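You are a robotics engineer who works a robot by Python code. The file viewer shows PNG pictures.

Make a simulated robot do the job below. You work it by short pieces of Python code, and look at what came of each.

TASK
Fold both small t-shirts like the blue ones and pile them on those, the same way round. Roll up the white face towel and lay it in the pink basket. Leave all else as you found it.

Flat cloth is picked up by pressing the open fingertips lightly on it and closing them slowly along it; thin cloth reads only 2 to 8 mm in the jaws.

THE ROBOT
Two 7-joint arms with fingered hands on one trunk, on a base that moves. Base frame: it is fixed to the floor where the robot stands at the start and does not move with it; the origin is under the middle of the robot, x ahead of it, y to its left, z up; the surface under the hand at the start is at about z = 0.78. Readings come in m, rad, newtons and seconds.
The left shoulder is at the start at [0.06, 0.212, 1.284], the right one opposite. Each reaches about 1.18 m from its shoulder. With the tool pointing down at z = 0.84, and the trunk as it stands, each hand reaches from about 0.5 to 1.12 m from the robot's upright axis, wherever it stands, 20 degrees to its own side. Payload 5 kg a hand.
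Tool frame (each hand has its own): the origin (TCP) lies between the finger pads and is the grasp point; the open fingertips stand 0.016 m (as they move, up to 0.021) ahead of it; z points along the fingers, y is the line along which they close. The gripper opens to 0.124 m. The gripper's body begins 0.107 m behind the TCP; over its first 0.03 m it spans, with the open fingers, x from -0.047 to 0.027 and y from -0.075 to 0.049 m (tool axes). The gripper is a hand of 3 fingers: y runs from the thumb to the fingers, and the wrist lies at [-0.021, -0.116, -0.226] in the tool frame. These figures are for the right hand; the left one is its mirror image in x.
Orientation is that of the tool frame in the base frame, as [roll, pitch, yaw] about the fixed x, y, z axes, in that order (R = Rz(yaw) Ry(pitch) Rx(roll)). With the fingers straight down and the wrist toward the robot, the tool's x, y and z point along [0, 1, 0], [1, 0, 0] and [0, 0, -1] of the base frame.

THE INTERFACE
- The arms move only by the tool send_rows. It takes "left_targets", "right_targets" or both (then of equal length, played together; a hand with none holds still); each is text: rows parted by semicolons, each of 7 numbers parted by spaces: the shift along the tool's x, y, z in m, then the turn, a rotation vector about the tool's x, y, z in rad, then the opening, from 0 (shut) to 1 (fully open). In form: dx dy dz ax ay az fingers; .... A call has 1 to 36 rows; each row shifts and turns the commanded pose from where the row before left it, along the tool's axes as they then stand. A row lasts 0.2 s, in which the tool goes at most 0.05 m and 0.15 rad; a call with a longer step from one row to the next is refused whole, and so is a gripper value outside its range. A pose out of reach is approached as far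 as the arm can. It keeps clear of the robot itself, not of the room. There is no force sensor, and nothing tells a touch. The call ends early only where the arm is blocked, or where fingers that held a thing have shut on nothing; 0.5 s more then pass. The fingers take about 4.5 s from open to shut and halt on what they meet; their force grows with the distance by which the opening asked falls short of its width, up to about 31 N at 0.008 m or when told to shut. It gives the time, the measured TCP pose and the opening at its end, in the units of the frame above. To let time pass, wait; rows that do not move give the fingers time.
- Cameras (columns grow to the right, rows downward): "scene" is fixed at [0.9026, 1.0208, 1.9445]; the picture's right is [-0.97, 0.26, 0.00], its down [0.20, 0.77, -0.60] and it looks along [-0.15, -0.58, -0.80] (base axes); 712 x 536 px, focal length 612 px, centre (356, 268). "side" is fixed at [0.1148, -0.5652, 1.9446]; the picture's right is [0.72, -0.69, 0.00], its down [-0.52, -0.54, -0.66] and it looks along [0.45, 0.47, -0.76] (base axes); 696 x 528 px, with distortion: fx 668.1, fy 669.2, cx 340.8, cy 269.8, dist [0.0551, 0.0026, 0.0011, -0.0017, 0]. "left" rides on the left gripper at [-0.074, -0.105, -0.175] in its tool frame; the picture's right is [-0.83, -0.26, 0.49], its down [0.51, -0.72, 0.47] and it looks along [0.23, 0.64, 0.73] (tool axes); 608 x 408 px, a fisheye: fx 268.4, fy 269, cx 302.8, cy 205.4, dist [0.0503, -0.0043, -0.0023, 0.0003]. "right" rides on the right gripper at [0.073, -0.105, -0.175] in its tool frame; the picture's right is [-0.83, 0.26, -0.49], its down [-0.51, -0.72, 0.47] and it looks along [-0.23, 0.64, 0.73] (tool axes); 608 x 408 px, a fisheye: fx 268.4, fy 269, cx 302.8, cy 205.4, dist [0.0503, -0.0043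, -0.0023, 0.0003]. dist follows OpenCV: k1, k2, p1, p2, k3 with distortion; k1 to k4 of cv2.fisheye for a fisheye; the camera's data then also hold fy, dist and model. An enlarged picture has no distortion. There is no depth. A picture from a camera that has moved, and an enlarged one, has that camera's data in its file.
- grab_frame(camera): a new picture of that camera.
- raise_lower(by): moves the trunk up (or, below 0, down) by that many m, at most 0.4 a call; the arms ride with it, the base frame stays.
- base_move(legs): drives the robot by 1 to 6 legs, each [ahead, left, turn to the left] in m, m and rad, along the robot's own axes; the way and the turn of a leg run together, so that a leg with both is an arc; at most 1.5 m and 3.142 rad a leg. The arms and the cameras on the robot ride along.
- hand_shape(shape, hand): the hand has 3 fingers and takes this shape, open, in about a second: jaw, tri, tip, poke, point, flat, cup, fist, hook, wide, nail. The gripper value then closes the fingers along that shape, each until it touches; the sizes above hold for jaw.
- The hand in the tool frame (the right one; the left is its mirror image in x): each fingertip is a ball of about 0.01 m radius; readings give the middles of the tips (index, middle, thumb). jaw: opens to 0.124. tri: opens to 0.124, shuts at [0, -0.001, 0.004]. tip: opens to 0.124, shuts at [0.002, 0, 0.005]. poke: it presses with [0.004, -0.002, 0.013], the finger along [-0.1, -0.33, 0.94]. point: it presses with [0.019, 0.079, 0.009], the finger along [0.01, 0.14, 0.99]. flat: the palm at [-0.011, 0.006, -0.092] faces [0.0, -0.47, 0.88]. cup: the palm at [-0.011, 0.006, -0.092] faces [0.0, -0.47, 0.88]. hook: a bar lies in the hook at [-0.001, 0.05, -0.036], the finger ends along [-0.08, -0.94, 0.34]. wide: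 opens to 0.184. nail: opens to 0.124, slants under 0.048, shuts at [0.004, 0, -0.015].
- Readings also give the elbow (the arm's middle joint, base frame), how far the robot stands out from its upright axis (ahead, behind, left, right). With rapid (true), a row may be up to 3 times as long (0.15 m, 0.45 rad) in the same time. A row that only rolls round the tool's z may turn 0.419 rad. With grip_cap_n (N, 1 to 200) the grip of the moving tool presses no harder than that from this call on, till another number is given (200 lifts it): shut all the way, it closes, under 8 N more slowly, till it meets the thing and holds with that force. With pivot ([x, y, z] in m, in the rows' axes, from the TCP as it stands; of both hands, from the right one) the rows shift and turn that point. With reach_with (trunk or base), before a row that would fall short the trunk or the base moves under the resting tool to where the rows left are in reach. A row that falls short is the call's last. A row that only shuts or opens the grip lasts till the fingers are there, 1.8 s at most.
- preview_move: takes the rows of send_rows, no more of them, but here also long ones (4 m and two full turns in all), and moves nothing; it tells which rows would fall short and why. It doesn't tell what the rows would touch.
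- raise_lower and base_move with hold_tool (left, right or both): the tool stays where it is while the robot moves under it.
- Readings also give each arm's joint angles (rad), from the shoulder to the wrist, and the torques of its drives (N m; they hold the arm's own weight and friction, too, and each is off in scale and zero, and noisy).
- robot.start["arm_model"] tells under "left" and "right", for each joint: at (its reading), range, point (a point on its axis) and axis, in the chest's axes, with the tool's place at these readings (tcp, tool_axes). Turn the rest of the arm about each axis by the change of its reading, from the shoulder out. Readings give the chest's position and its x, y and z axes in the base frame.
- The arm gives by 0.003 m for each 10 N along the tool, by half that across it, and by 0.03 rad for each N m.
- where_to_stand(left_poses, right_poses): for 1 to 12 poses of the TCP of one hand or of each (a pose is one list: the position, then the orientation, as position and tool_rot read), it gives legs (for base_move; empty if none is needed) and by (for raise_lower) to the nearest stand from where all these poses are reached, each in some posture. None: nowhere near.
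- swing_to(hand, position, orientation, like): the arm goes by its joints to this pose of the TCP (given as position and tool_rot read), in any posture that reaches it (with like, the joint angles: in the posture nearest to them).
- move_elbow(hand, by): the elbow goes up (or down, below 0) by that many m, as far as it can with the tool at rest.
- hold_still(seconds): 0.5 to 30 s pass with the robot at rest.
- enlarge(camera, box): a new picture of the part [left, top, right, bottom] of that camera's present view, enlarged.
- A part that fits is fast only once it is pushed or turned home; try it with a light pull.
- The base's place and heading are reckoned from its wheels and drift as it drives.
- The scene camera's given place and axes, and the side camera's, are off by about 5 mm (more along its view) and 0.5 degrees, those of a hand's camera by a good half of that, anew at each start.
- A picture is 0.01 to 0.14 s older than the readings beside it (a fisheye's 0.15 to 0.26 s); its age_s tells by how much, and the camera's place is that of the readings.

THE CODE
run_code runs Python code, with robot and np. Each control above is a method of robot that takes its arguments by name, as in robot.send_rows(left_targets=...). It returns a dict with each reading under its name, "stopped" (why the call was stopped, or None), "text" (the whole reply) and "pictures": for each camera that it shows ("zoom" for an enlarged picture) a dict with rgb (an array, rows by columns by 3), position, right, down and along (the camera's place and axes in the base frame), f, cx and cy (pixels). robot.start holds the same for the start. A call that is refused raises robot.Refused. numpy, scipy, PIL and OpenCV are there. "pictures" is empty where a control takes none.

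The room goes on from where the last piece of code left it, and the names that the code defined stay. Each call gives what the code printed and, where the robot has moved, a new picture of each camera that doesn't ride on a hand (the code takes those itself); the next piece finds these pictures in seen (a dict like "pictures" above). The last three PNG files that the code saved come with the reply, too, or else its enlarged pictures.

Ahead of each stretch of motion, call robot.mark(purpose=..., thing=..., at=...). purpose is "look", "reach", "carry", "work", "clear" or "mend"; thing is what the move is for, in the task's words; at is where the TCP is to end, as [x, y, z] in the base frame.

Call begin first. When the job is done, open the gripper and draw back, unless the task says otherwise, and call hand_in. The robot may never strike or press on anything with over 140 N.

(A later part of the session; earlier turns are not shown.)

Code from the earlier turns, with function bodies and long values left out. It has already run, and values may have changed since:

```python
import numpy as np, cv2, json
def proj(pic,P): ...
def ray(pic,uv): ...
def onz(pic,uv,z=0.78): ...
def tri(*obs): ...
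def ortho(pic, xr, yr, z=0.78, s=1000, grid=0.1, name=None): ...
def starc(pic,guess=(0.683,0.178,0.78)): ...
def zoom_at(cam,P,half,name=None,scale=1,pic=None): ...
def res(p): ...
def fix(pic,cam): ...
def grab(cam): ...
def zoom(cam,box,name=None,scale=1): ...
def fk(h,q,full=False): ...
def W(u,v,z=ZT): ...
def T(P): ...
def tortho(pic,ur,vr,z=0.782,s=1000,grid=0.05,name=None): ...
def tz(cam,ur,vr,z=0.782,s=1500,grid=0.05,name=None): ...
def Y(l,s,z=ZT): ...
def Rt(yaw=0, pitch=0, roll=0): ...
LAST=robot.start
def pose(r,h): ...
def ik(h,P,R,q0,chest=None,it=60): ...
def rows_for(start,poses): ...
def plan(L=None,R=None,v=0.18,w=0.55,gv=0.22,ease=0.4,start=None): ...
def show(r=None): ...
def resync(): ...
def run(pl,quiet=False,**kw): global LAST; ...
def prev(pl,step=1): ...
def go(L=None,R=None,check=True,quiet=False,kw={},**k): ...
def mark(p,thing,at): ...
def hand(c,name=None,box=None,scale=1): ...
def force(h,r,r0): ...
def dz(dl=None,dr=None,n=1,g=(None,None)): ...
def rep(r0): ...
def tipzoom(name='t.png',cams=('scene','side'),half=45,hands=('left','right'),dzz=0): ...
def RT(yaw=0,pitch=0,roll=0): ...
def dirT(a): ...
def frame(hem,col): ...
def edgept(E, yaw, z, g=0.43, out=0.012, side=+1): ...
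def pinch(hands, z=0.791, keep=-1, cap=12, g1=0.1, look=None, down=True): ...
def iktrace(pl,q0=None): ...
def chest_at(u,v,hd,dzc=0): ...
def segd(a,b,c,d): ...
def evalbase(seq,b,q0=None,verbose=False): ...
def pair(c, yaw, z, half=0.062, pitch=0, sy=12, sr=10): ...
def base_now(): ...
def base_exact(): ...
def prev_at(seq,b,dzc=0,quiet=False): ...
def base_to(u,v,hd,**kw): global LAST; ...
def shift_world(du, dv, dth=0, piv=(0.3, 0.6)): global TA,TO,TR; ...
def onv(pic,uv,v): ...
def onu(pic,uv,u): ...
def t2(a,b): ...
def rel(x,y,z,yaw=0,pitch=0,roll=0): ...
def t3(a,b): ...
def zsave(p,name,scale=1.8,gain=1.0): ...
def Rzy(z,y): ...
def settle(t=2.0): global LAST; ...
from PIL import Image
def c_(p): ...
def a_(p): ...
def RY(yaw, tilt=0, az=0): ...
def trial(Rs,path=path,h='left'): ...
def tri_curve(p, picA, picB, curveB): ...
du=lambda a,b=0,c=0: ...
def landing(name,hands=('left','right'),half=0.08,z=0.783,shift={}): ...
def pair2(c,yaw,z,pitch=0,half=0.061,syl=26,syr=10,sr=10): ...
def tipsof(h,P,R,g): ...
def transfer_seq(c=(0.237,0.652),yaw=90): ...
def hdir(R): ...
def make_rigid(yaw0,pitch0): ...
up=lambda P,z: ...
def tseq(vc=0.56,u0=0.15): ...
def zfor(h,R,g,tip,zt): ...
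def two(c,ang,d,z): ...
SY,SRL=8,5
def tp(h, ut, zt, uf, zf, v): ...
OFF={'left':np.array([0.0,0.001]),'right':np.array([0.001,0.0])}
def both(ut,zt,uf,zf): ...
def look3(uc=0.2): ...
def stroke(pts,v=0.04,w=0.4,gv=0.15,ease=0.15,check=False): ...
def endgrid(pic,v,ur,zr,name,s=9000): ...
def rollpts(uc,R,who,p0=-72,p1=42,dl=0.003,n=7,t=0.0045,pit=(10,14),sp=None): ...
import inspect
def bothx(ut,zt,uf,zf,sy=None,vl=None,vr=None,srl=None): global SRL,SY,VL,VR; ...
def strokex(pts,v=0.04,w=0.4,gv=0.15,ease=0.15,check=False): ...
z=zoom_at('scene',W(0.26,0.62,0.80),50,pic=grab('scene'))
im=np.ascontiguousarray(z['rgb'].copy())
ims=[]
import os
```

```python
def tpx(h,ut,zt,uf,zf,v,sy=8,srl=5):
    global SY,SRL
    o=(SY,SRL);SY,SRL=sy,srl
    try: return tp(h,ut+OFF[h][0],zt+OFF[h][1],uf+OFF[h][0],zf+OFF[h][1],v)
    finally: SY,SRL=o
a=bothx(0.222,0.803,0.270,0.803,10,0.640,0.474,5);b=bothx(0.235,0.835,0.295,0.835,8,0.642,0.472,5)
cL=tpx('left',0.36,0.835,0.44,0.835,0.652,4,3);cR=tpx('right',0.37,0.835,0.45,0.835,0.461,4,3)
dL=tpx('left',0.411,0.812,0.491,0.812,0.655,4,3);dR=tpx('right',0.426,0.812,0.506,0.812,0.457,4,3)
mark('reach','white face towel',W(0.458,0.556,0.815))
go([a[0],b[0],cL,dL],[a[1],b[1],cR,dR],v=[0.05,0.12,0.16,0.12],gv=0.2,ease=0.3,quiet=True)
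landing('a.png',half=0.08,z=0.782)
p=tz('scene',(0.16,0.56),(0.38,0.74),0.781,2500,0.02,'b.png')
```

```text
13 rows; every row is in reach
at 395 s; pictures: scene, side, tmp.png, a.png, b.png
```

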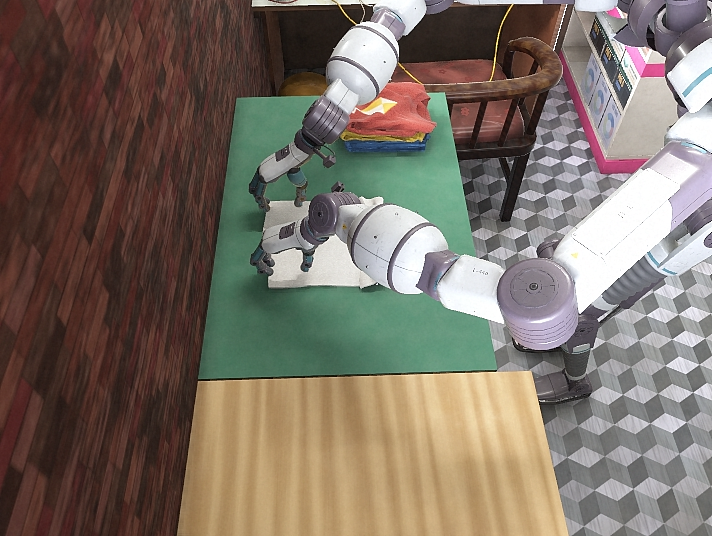

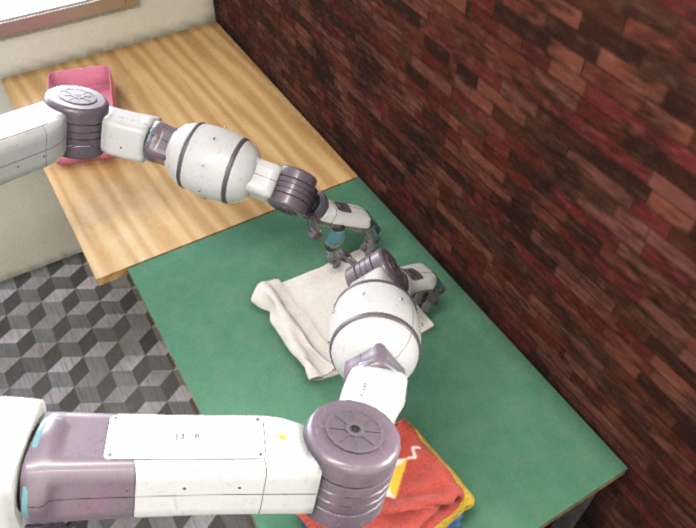

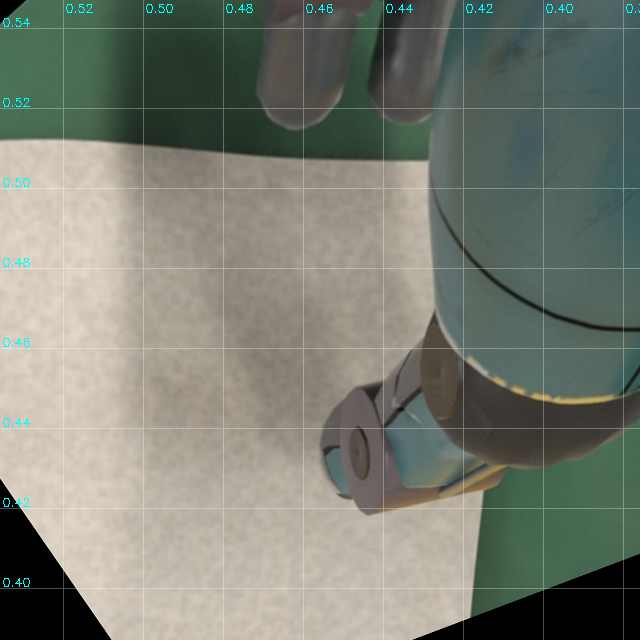

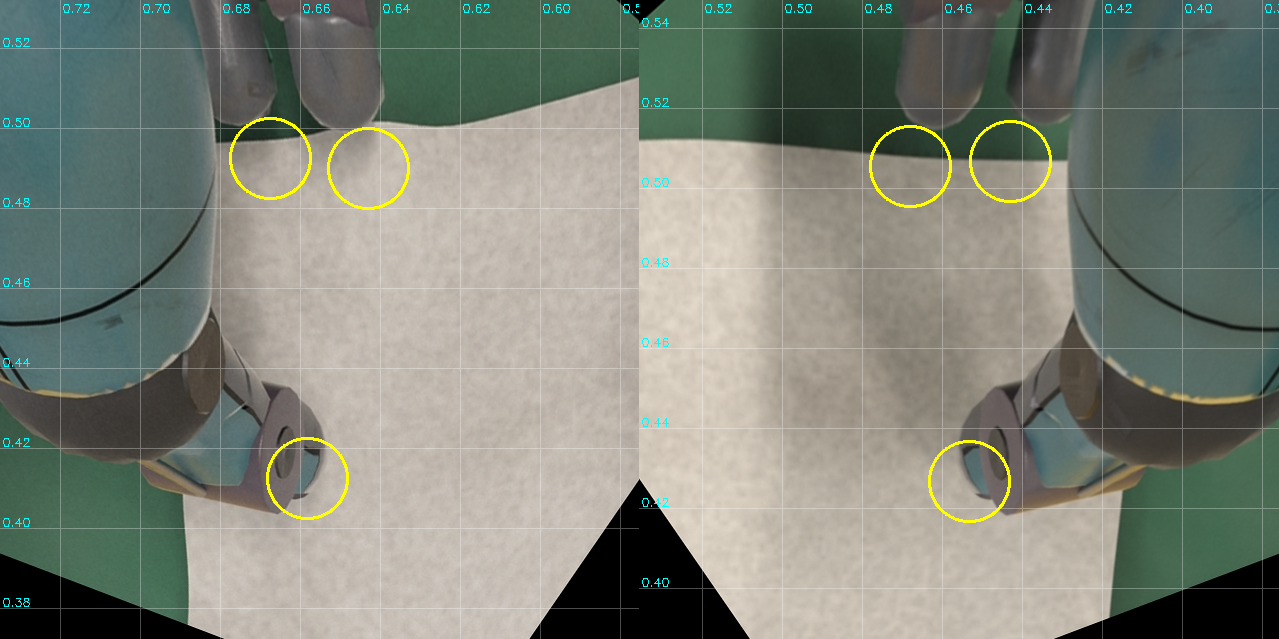

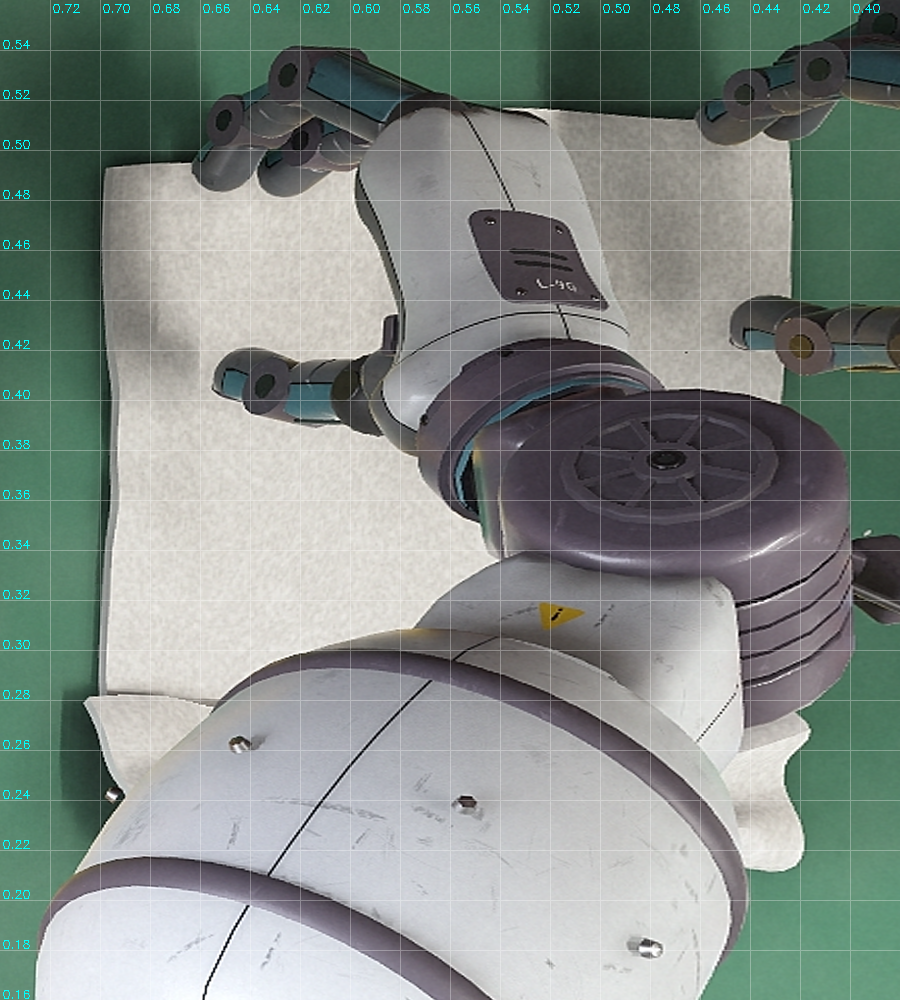

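```python
r0=LAST
L=[tpx('left',0.409,0.7885,0.491,0.7885,0.654,4,3)];R=[tpx('right',0.419,0.7885,0.501,0.7885,0.451,4,3)]
mark('reach','white face towel',W(0.455,0.553,0.792))
go(L,R,v=0.05,ease=0.2,quiet=True,check=False);rep(r0)
mark('work','white face towel',W(0.435,0.553,0.792))
L=[tpx('left',0.413,0.7885,0.468,0.7885,0.654,6,3),tpx('left',0.417,0.7890,0.450,0.7890,0.654,9,3)]
R=[tpx('right',0.423,0.7885,0.478,0.7885,0.451,6,3),tpx('right',0.427,0.7890,0.460,0.7890,0.451,9,3)]
go(L,R,v=0.04,gv=0.15,ease=0.1,quiet=True,check=False);rep(r0)
def look4(uc,zc=0.80,vc=0.553,half=150):
    z=zoom_at('scene',W(uc,0.66,zc),42,pic=grab('scene')); zsave(z,'a.png',1.6,1.0)
    ims=[]
    for h in('left','right'):
        z=zoom_at(h,W(uc,vc,zc),half,pic=grab(h)); ims.append(np.array(Image.fromarray(np.clip(z['rgb']*(1.25 if h=='left' else 0.95),0,255).astype(np.uint8)).resize((850,850),Image.LANCZOS)))
    Image.fromarray(np.hstack(ims)).save('b.png')
look4(0.44)
```

```text
left cmd 0.7940 z 0.7969 tips [0.7935 0.7923 0.7922] w 0.0608 F [0.2 0.6 3.9] [-2.6  -0.59 -2.94 -0.21  0.21 -0.48  0.04]
right cmd 0.7930 z 0.7941 tips [0.7904 0.7901 0.7885] w 0.0597 F [ 5.8 -0.1 -0.9] [-2.37  0.33 -1.11  1.88  0.33 -0.3   0.07]
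left cmd 0.7944 z 0.7950 tips [0.7933 0.7927 0.794 ] w 0.017 F [ 4.  -1.7  0.4] [-2.53  0.47 -1.56  0.87  0.65 -0.48 -0.03]
right cmd 0.7934 z 0.7938 tips [0.7897 0.7888 0.7904] w 0.0113 F [ 3.1  0.2 -0.7] [-1.42  0.47 -0.09  0.91  0.33 -0.12 -0.05]
at 400 s; pictures: scene, side, a.png, b.png
```

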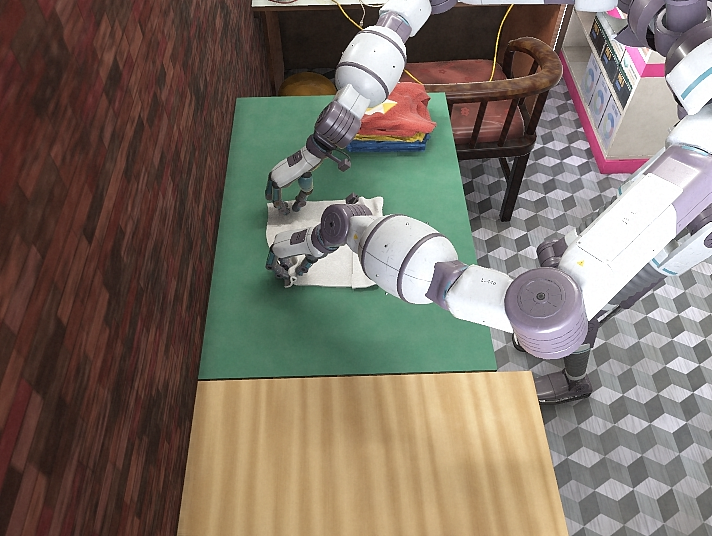

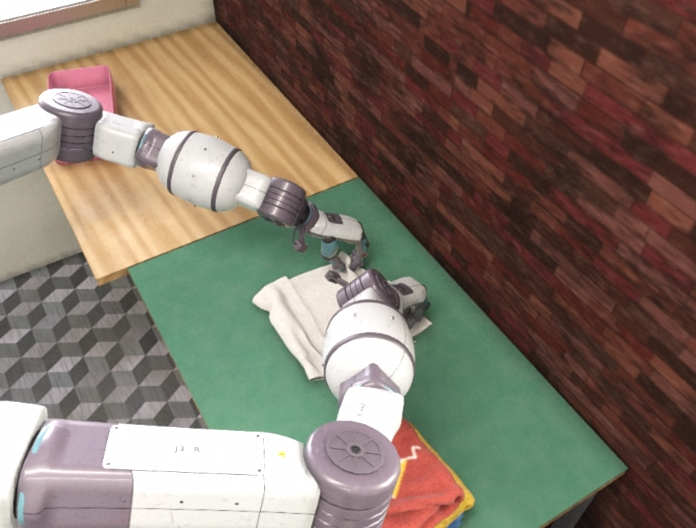

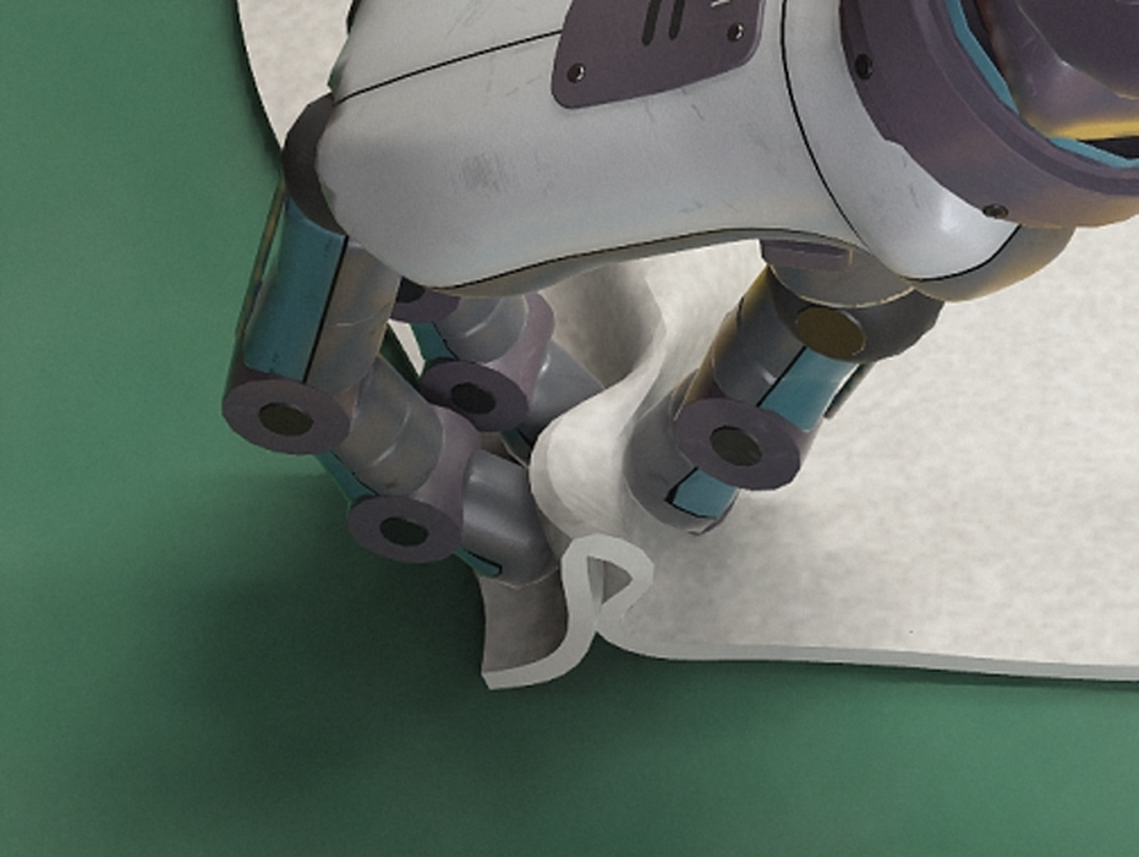

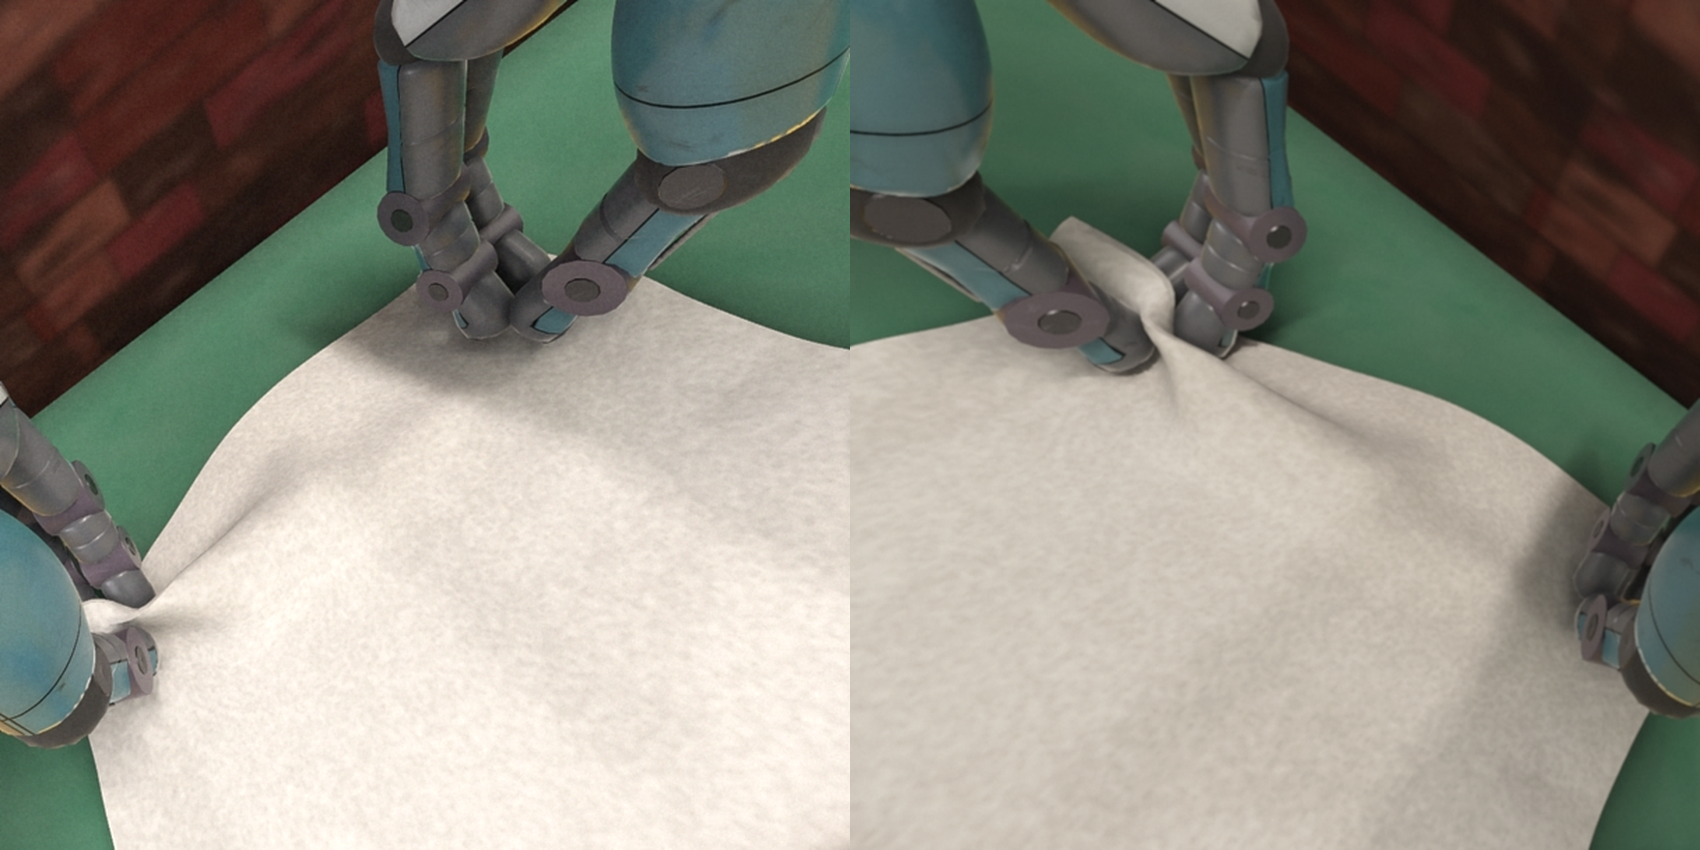

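```python
mark('mend','white face towel',W(0.46,0.451,0.788))
go(None,[tpx('right',0.424,0.795,0.468,0.795,0.451,8,3),tpx('right',0.419,0.795,0.501,0.795,0.451,4,3)],v=0.05,gv=0.2,ease=0.1,quiet=True,check=False)
r0=LAST
go(None,[tpx('right',0.419,0.7840,0.501,0.7840,0.451,4,3)],v=0.03,ease=0.2,quiet=True,check=False);rep(r0)
landing('c.png',hands=('right',),half=0.08,z=0.782);look4(0.45)
```

```text
left cmd 0.7944 z 0.7962 tips [0.7937 0.7928 0.7924] w 0.01 F [0.1 0.8 0.6] [-1.   -0.65  0.63  0.35 -0.02  0.09  0.03]
right cmd 0.7885 z 0.7931 tips [0.7896 0.7883 0.7896] w 0.0594 F [-1.5 -0.7  8.4] [-6.09 -0.54 -3.74 -0.51  0.47 -0.37 -0.21]
at 403 s; pictures: scene, side, c.png, a.png, b.png
```

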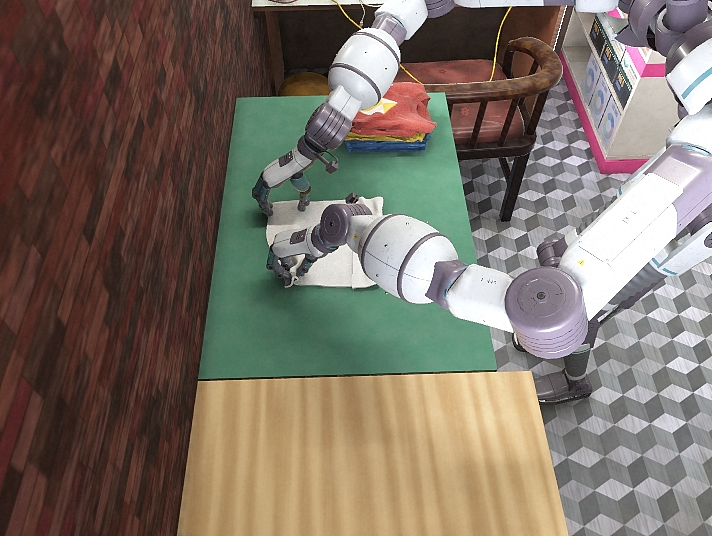

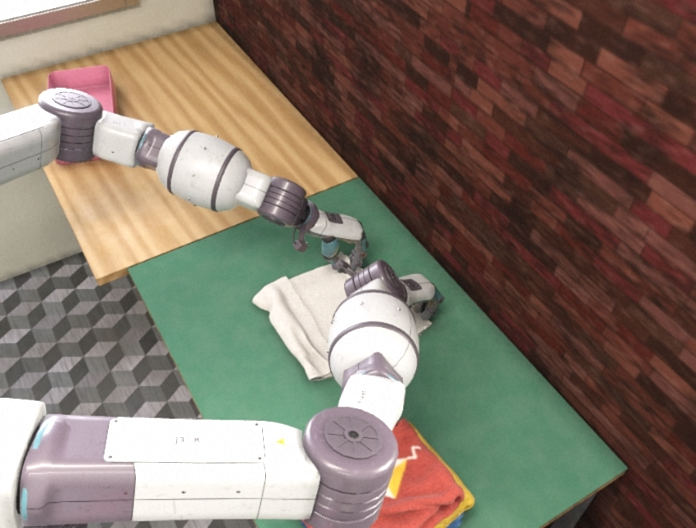

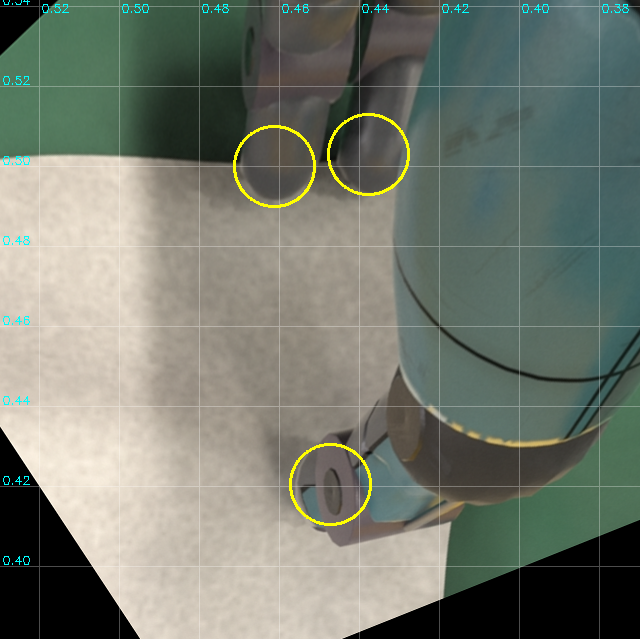

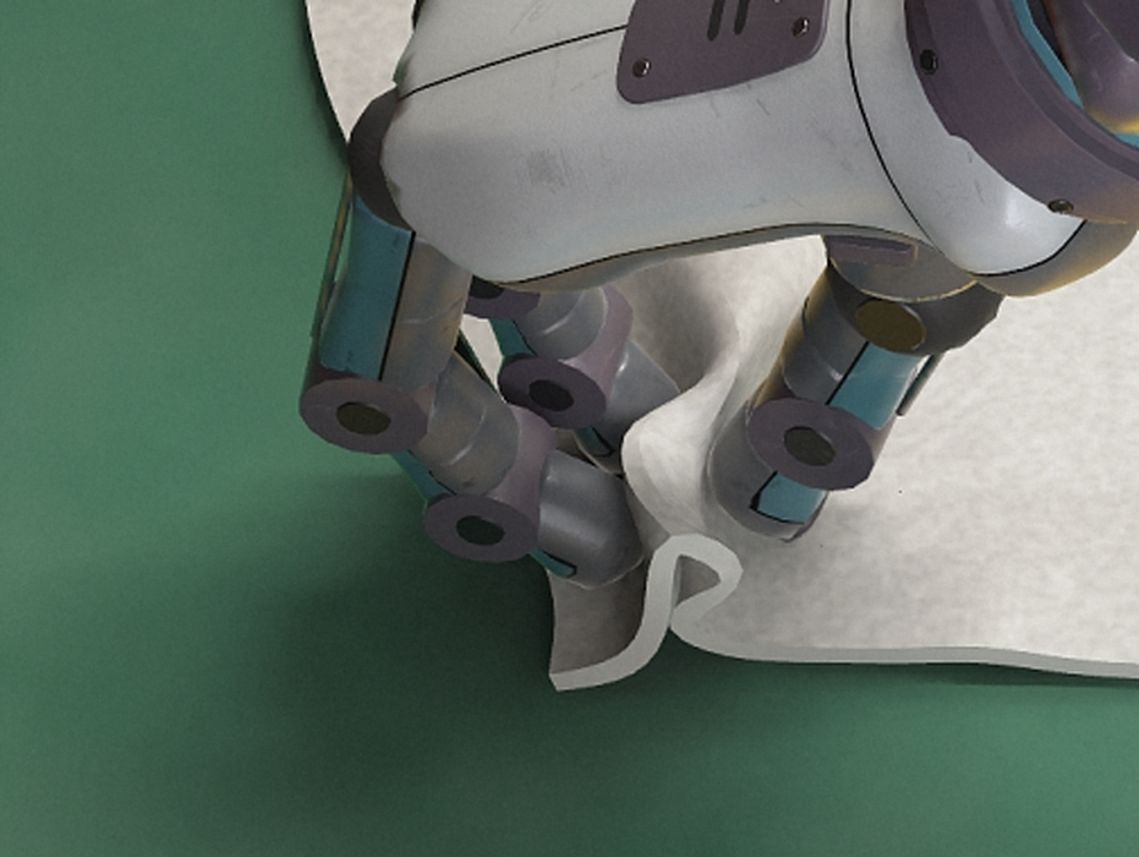

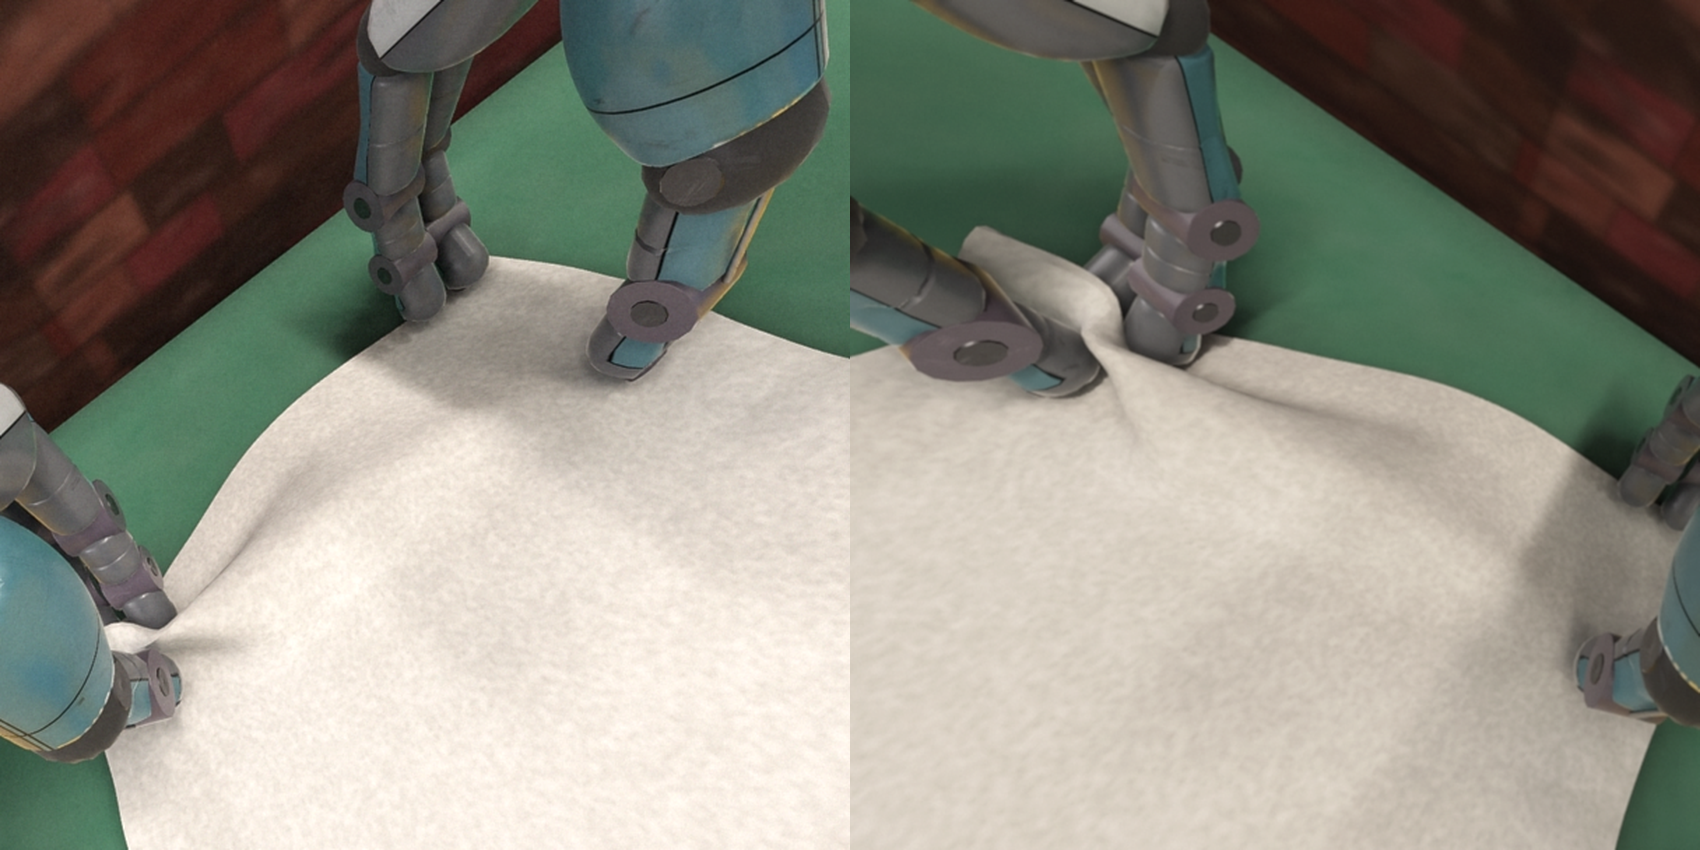

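```python
mark('work','white face towel',W(0.44,0.451,0.789))
R=[tpx('right',0.421,0.7845,0.476,0.7845,0.451,6,3),tpx('right',0.423,0.7855,0.456,0.7855,0.451,9,3)]
go(None,R,v=0.04,gv=0.15,ease=0.1,quiet=True,check=False);rep(r0)
look4(0.445)
pl_=zoom_at('left',W(0.44,0.455,0.80),50,pic=grab('left')); zsave(pl_,'c.png',1.3,1.2)
```

```text
left cmd 0.7944 z 0.7961 tips [0.7921 0.7927 0.7923] w 0.0097 F [-0.6  0.4  0. ] [ 0.03 -0.18  0.6  -0.03 -0.2   0.02  0.11]
right cmd 0.7899 z 0.7917 tips [0.7889 0.7875 0.7917] w 0.017 F [ 5.7 -0.5  2.7] [-5.99  0.34 -1.9   1.89  0.67 -0.26 -0.08]
at 407 s; pictures: scene, side, a.png, b.png, c.png
```

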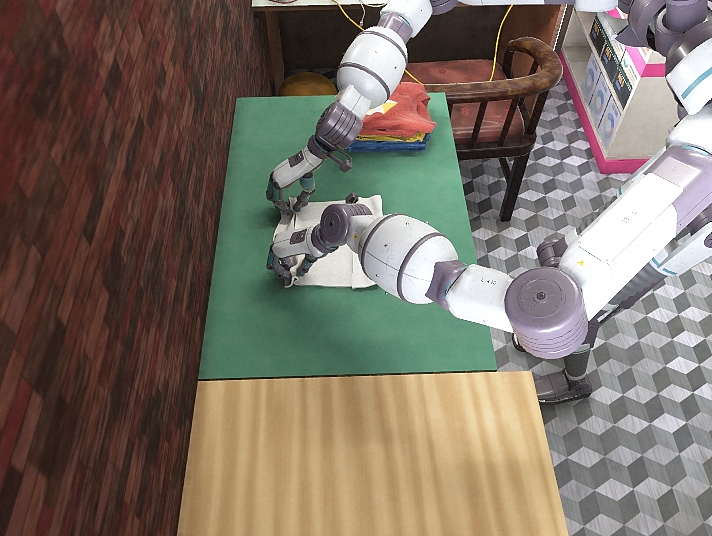

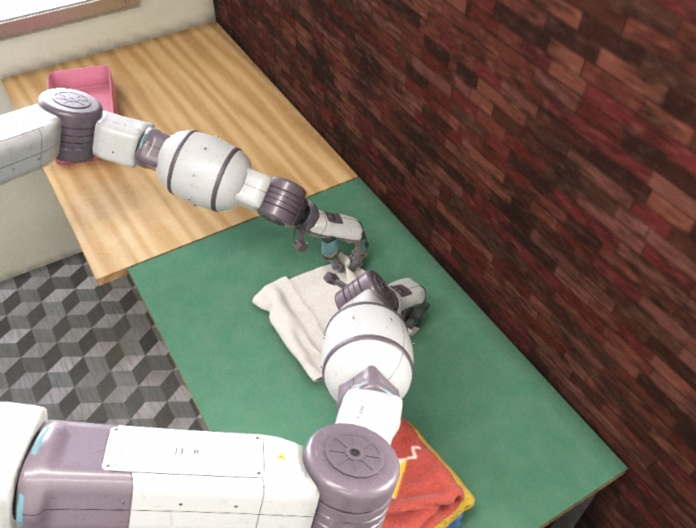

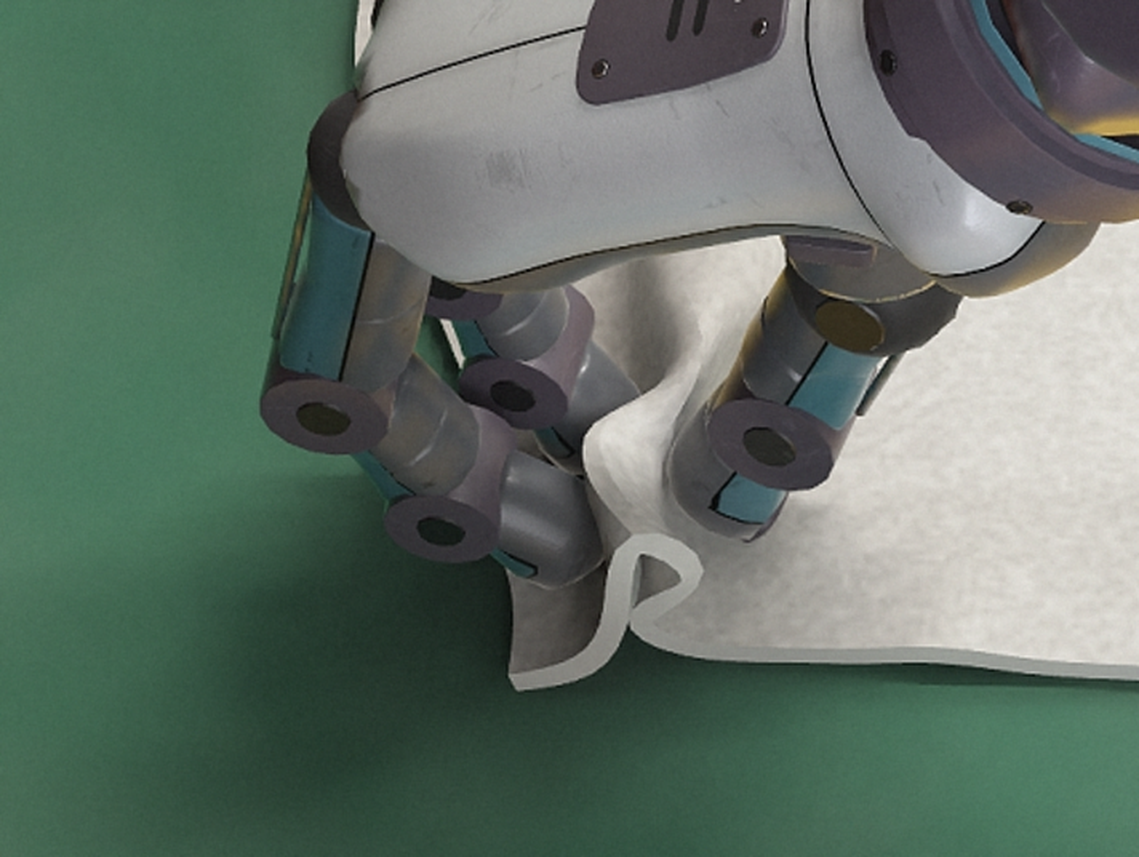

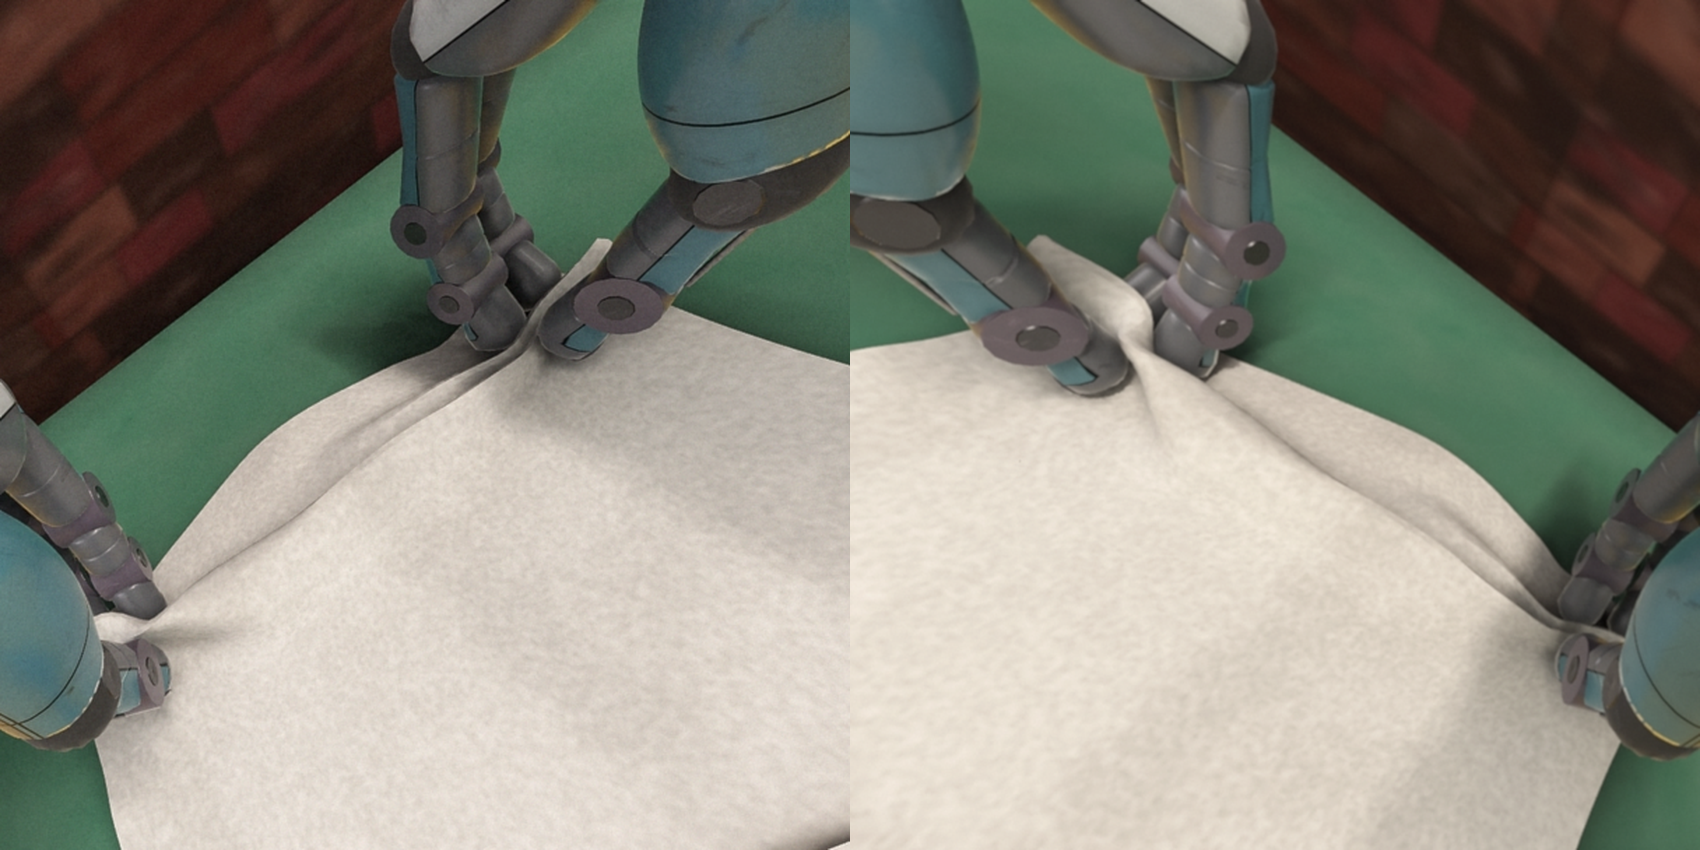

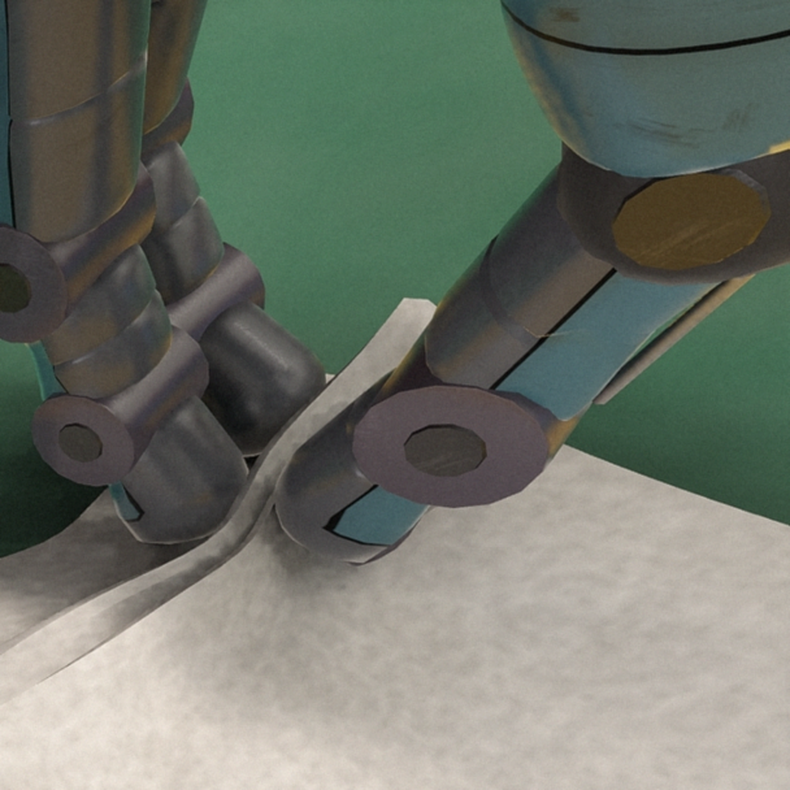

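```python
zs_=zoom_at('scene',W(0.44,0.445,0.80),25,pic=grab('scene')); zsave(zs_,'a.png',1.3,1.1)
pr_=zoom_at('right',W(0.44,0.46,0.795),45,pic=grab('right')); zsave(pr_,'b.png',1.3,1.0)
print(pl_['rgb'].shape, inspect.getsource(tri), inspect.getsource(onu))
for px in [(415,300),(300,420),(262,490),(235,530),(100,620)]:
    q=np.array(px)/1.3
    print(px,np.round(T(onu(pl_,q[0],q[1],0.4395)),4) if True else '')
```

```text
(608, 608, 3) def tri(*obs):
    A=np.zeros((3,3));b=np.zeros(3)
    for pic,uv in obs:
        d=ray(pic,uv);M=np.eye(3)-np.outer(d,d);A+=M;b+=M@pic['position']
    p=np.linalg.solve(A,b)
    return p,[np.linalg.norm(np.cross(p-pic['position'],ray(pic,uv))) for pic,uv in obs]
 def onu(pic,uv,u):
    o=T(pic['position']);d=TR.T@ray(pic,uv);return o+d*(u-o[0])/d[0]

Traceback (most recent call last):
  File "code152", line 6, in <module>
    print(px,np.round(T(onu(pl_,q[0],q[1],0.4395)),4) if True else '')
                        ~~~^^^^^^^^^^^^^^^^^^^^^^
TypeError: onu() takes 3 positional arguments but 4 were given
at 407 s; pictures: a.png, b.png
```

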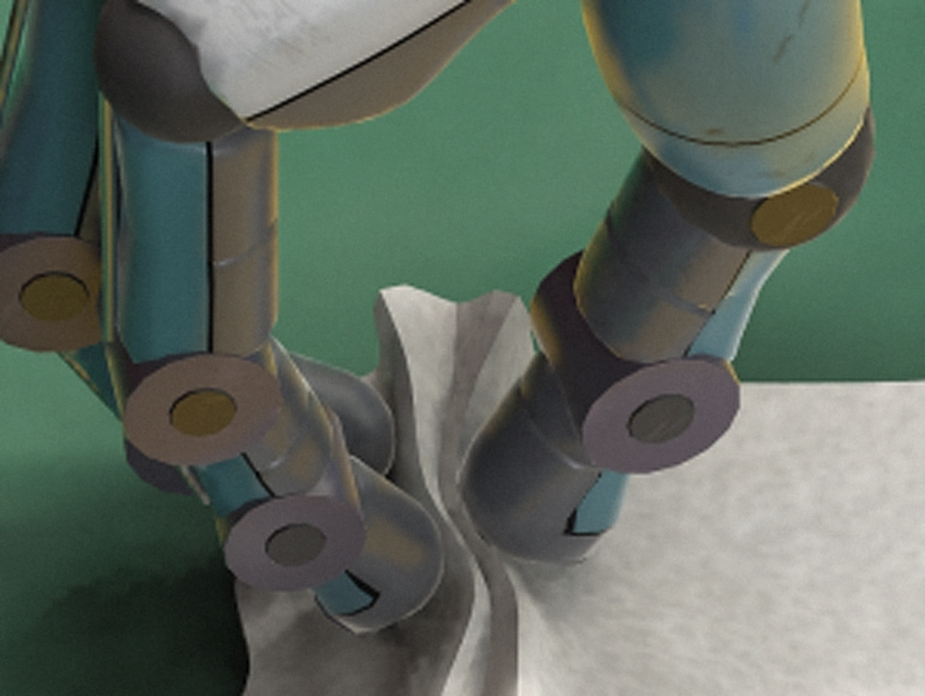

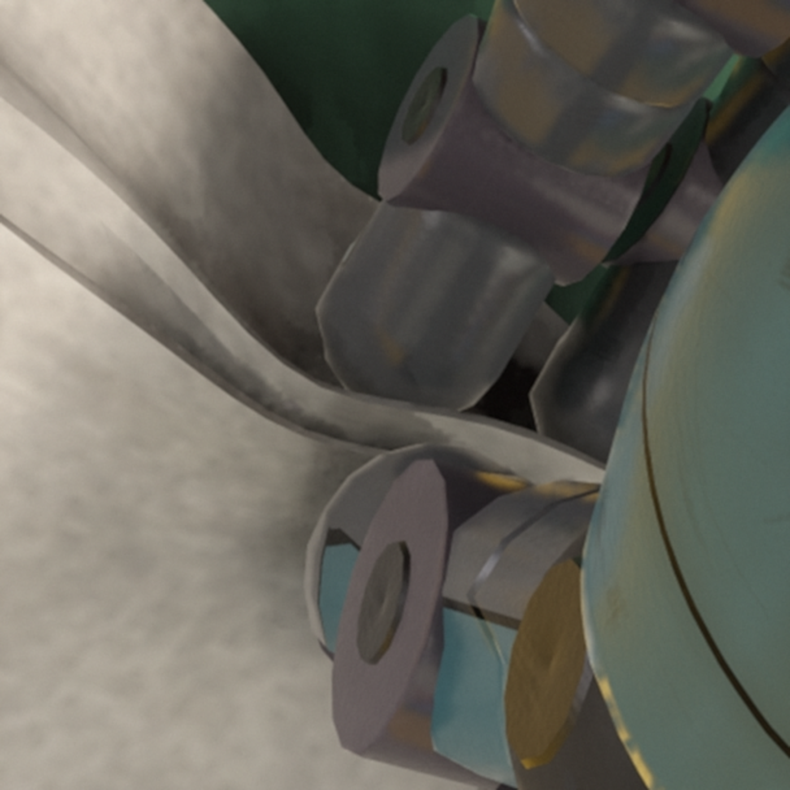

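```python
mark('mend','white face towel',W(0.453,0.451,0.789))
go(None,[tpx('right',0.418,0.7850,0.474,0.7845,0.451,6,3),tpx('right',0.413,0.7850,0.495,0.7845,0.451,4,3)],v=0.04,gv=0.17,ease=0.1,quiet=True,check=False);rep(r0)
zs_=zoom_at('scene',W(0.45,0.445,0.80),30,pic=grab('scene')); zsave(zs_,'a.png',1.3,1.1)
landing('c.png',hands=('right',),half=0.08,z=0.782)
pl_=zoom_at('left',W(0.45,0.48,0.79),80,pic=grab('left')); zsave(pl_,'b.png',1.3,1.2)
```

```text
left cmd 0.7944 z 0.7961 tips [0.7922 0.7927 0.7923] w 0.0097 F [ 1.3 -0.9 -1.4] [ 0.06  0.5   0.56  0.42 -0.06  0.05  0.17]
right cmd 0.7892 z 0.7921 tips [0.7879 0.7875 0.7884] w 0.0545 F [-0.7 -0.9  6.1] [-5.06 -0.63 -2.14 -0.15  0.63 -0.43 -0.2 ]
at 410 s; pictures: scene, side, tmp.png, c.png, b.png
```

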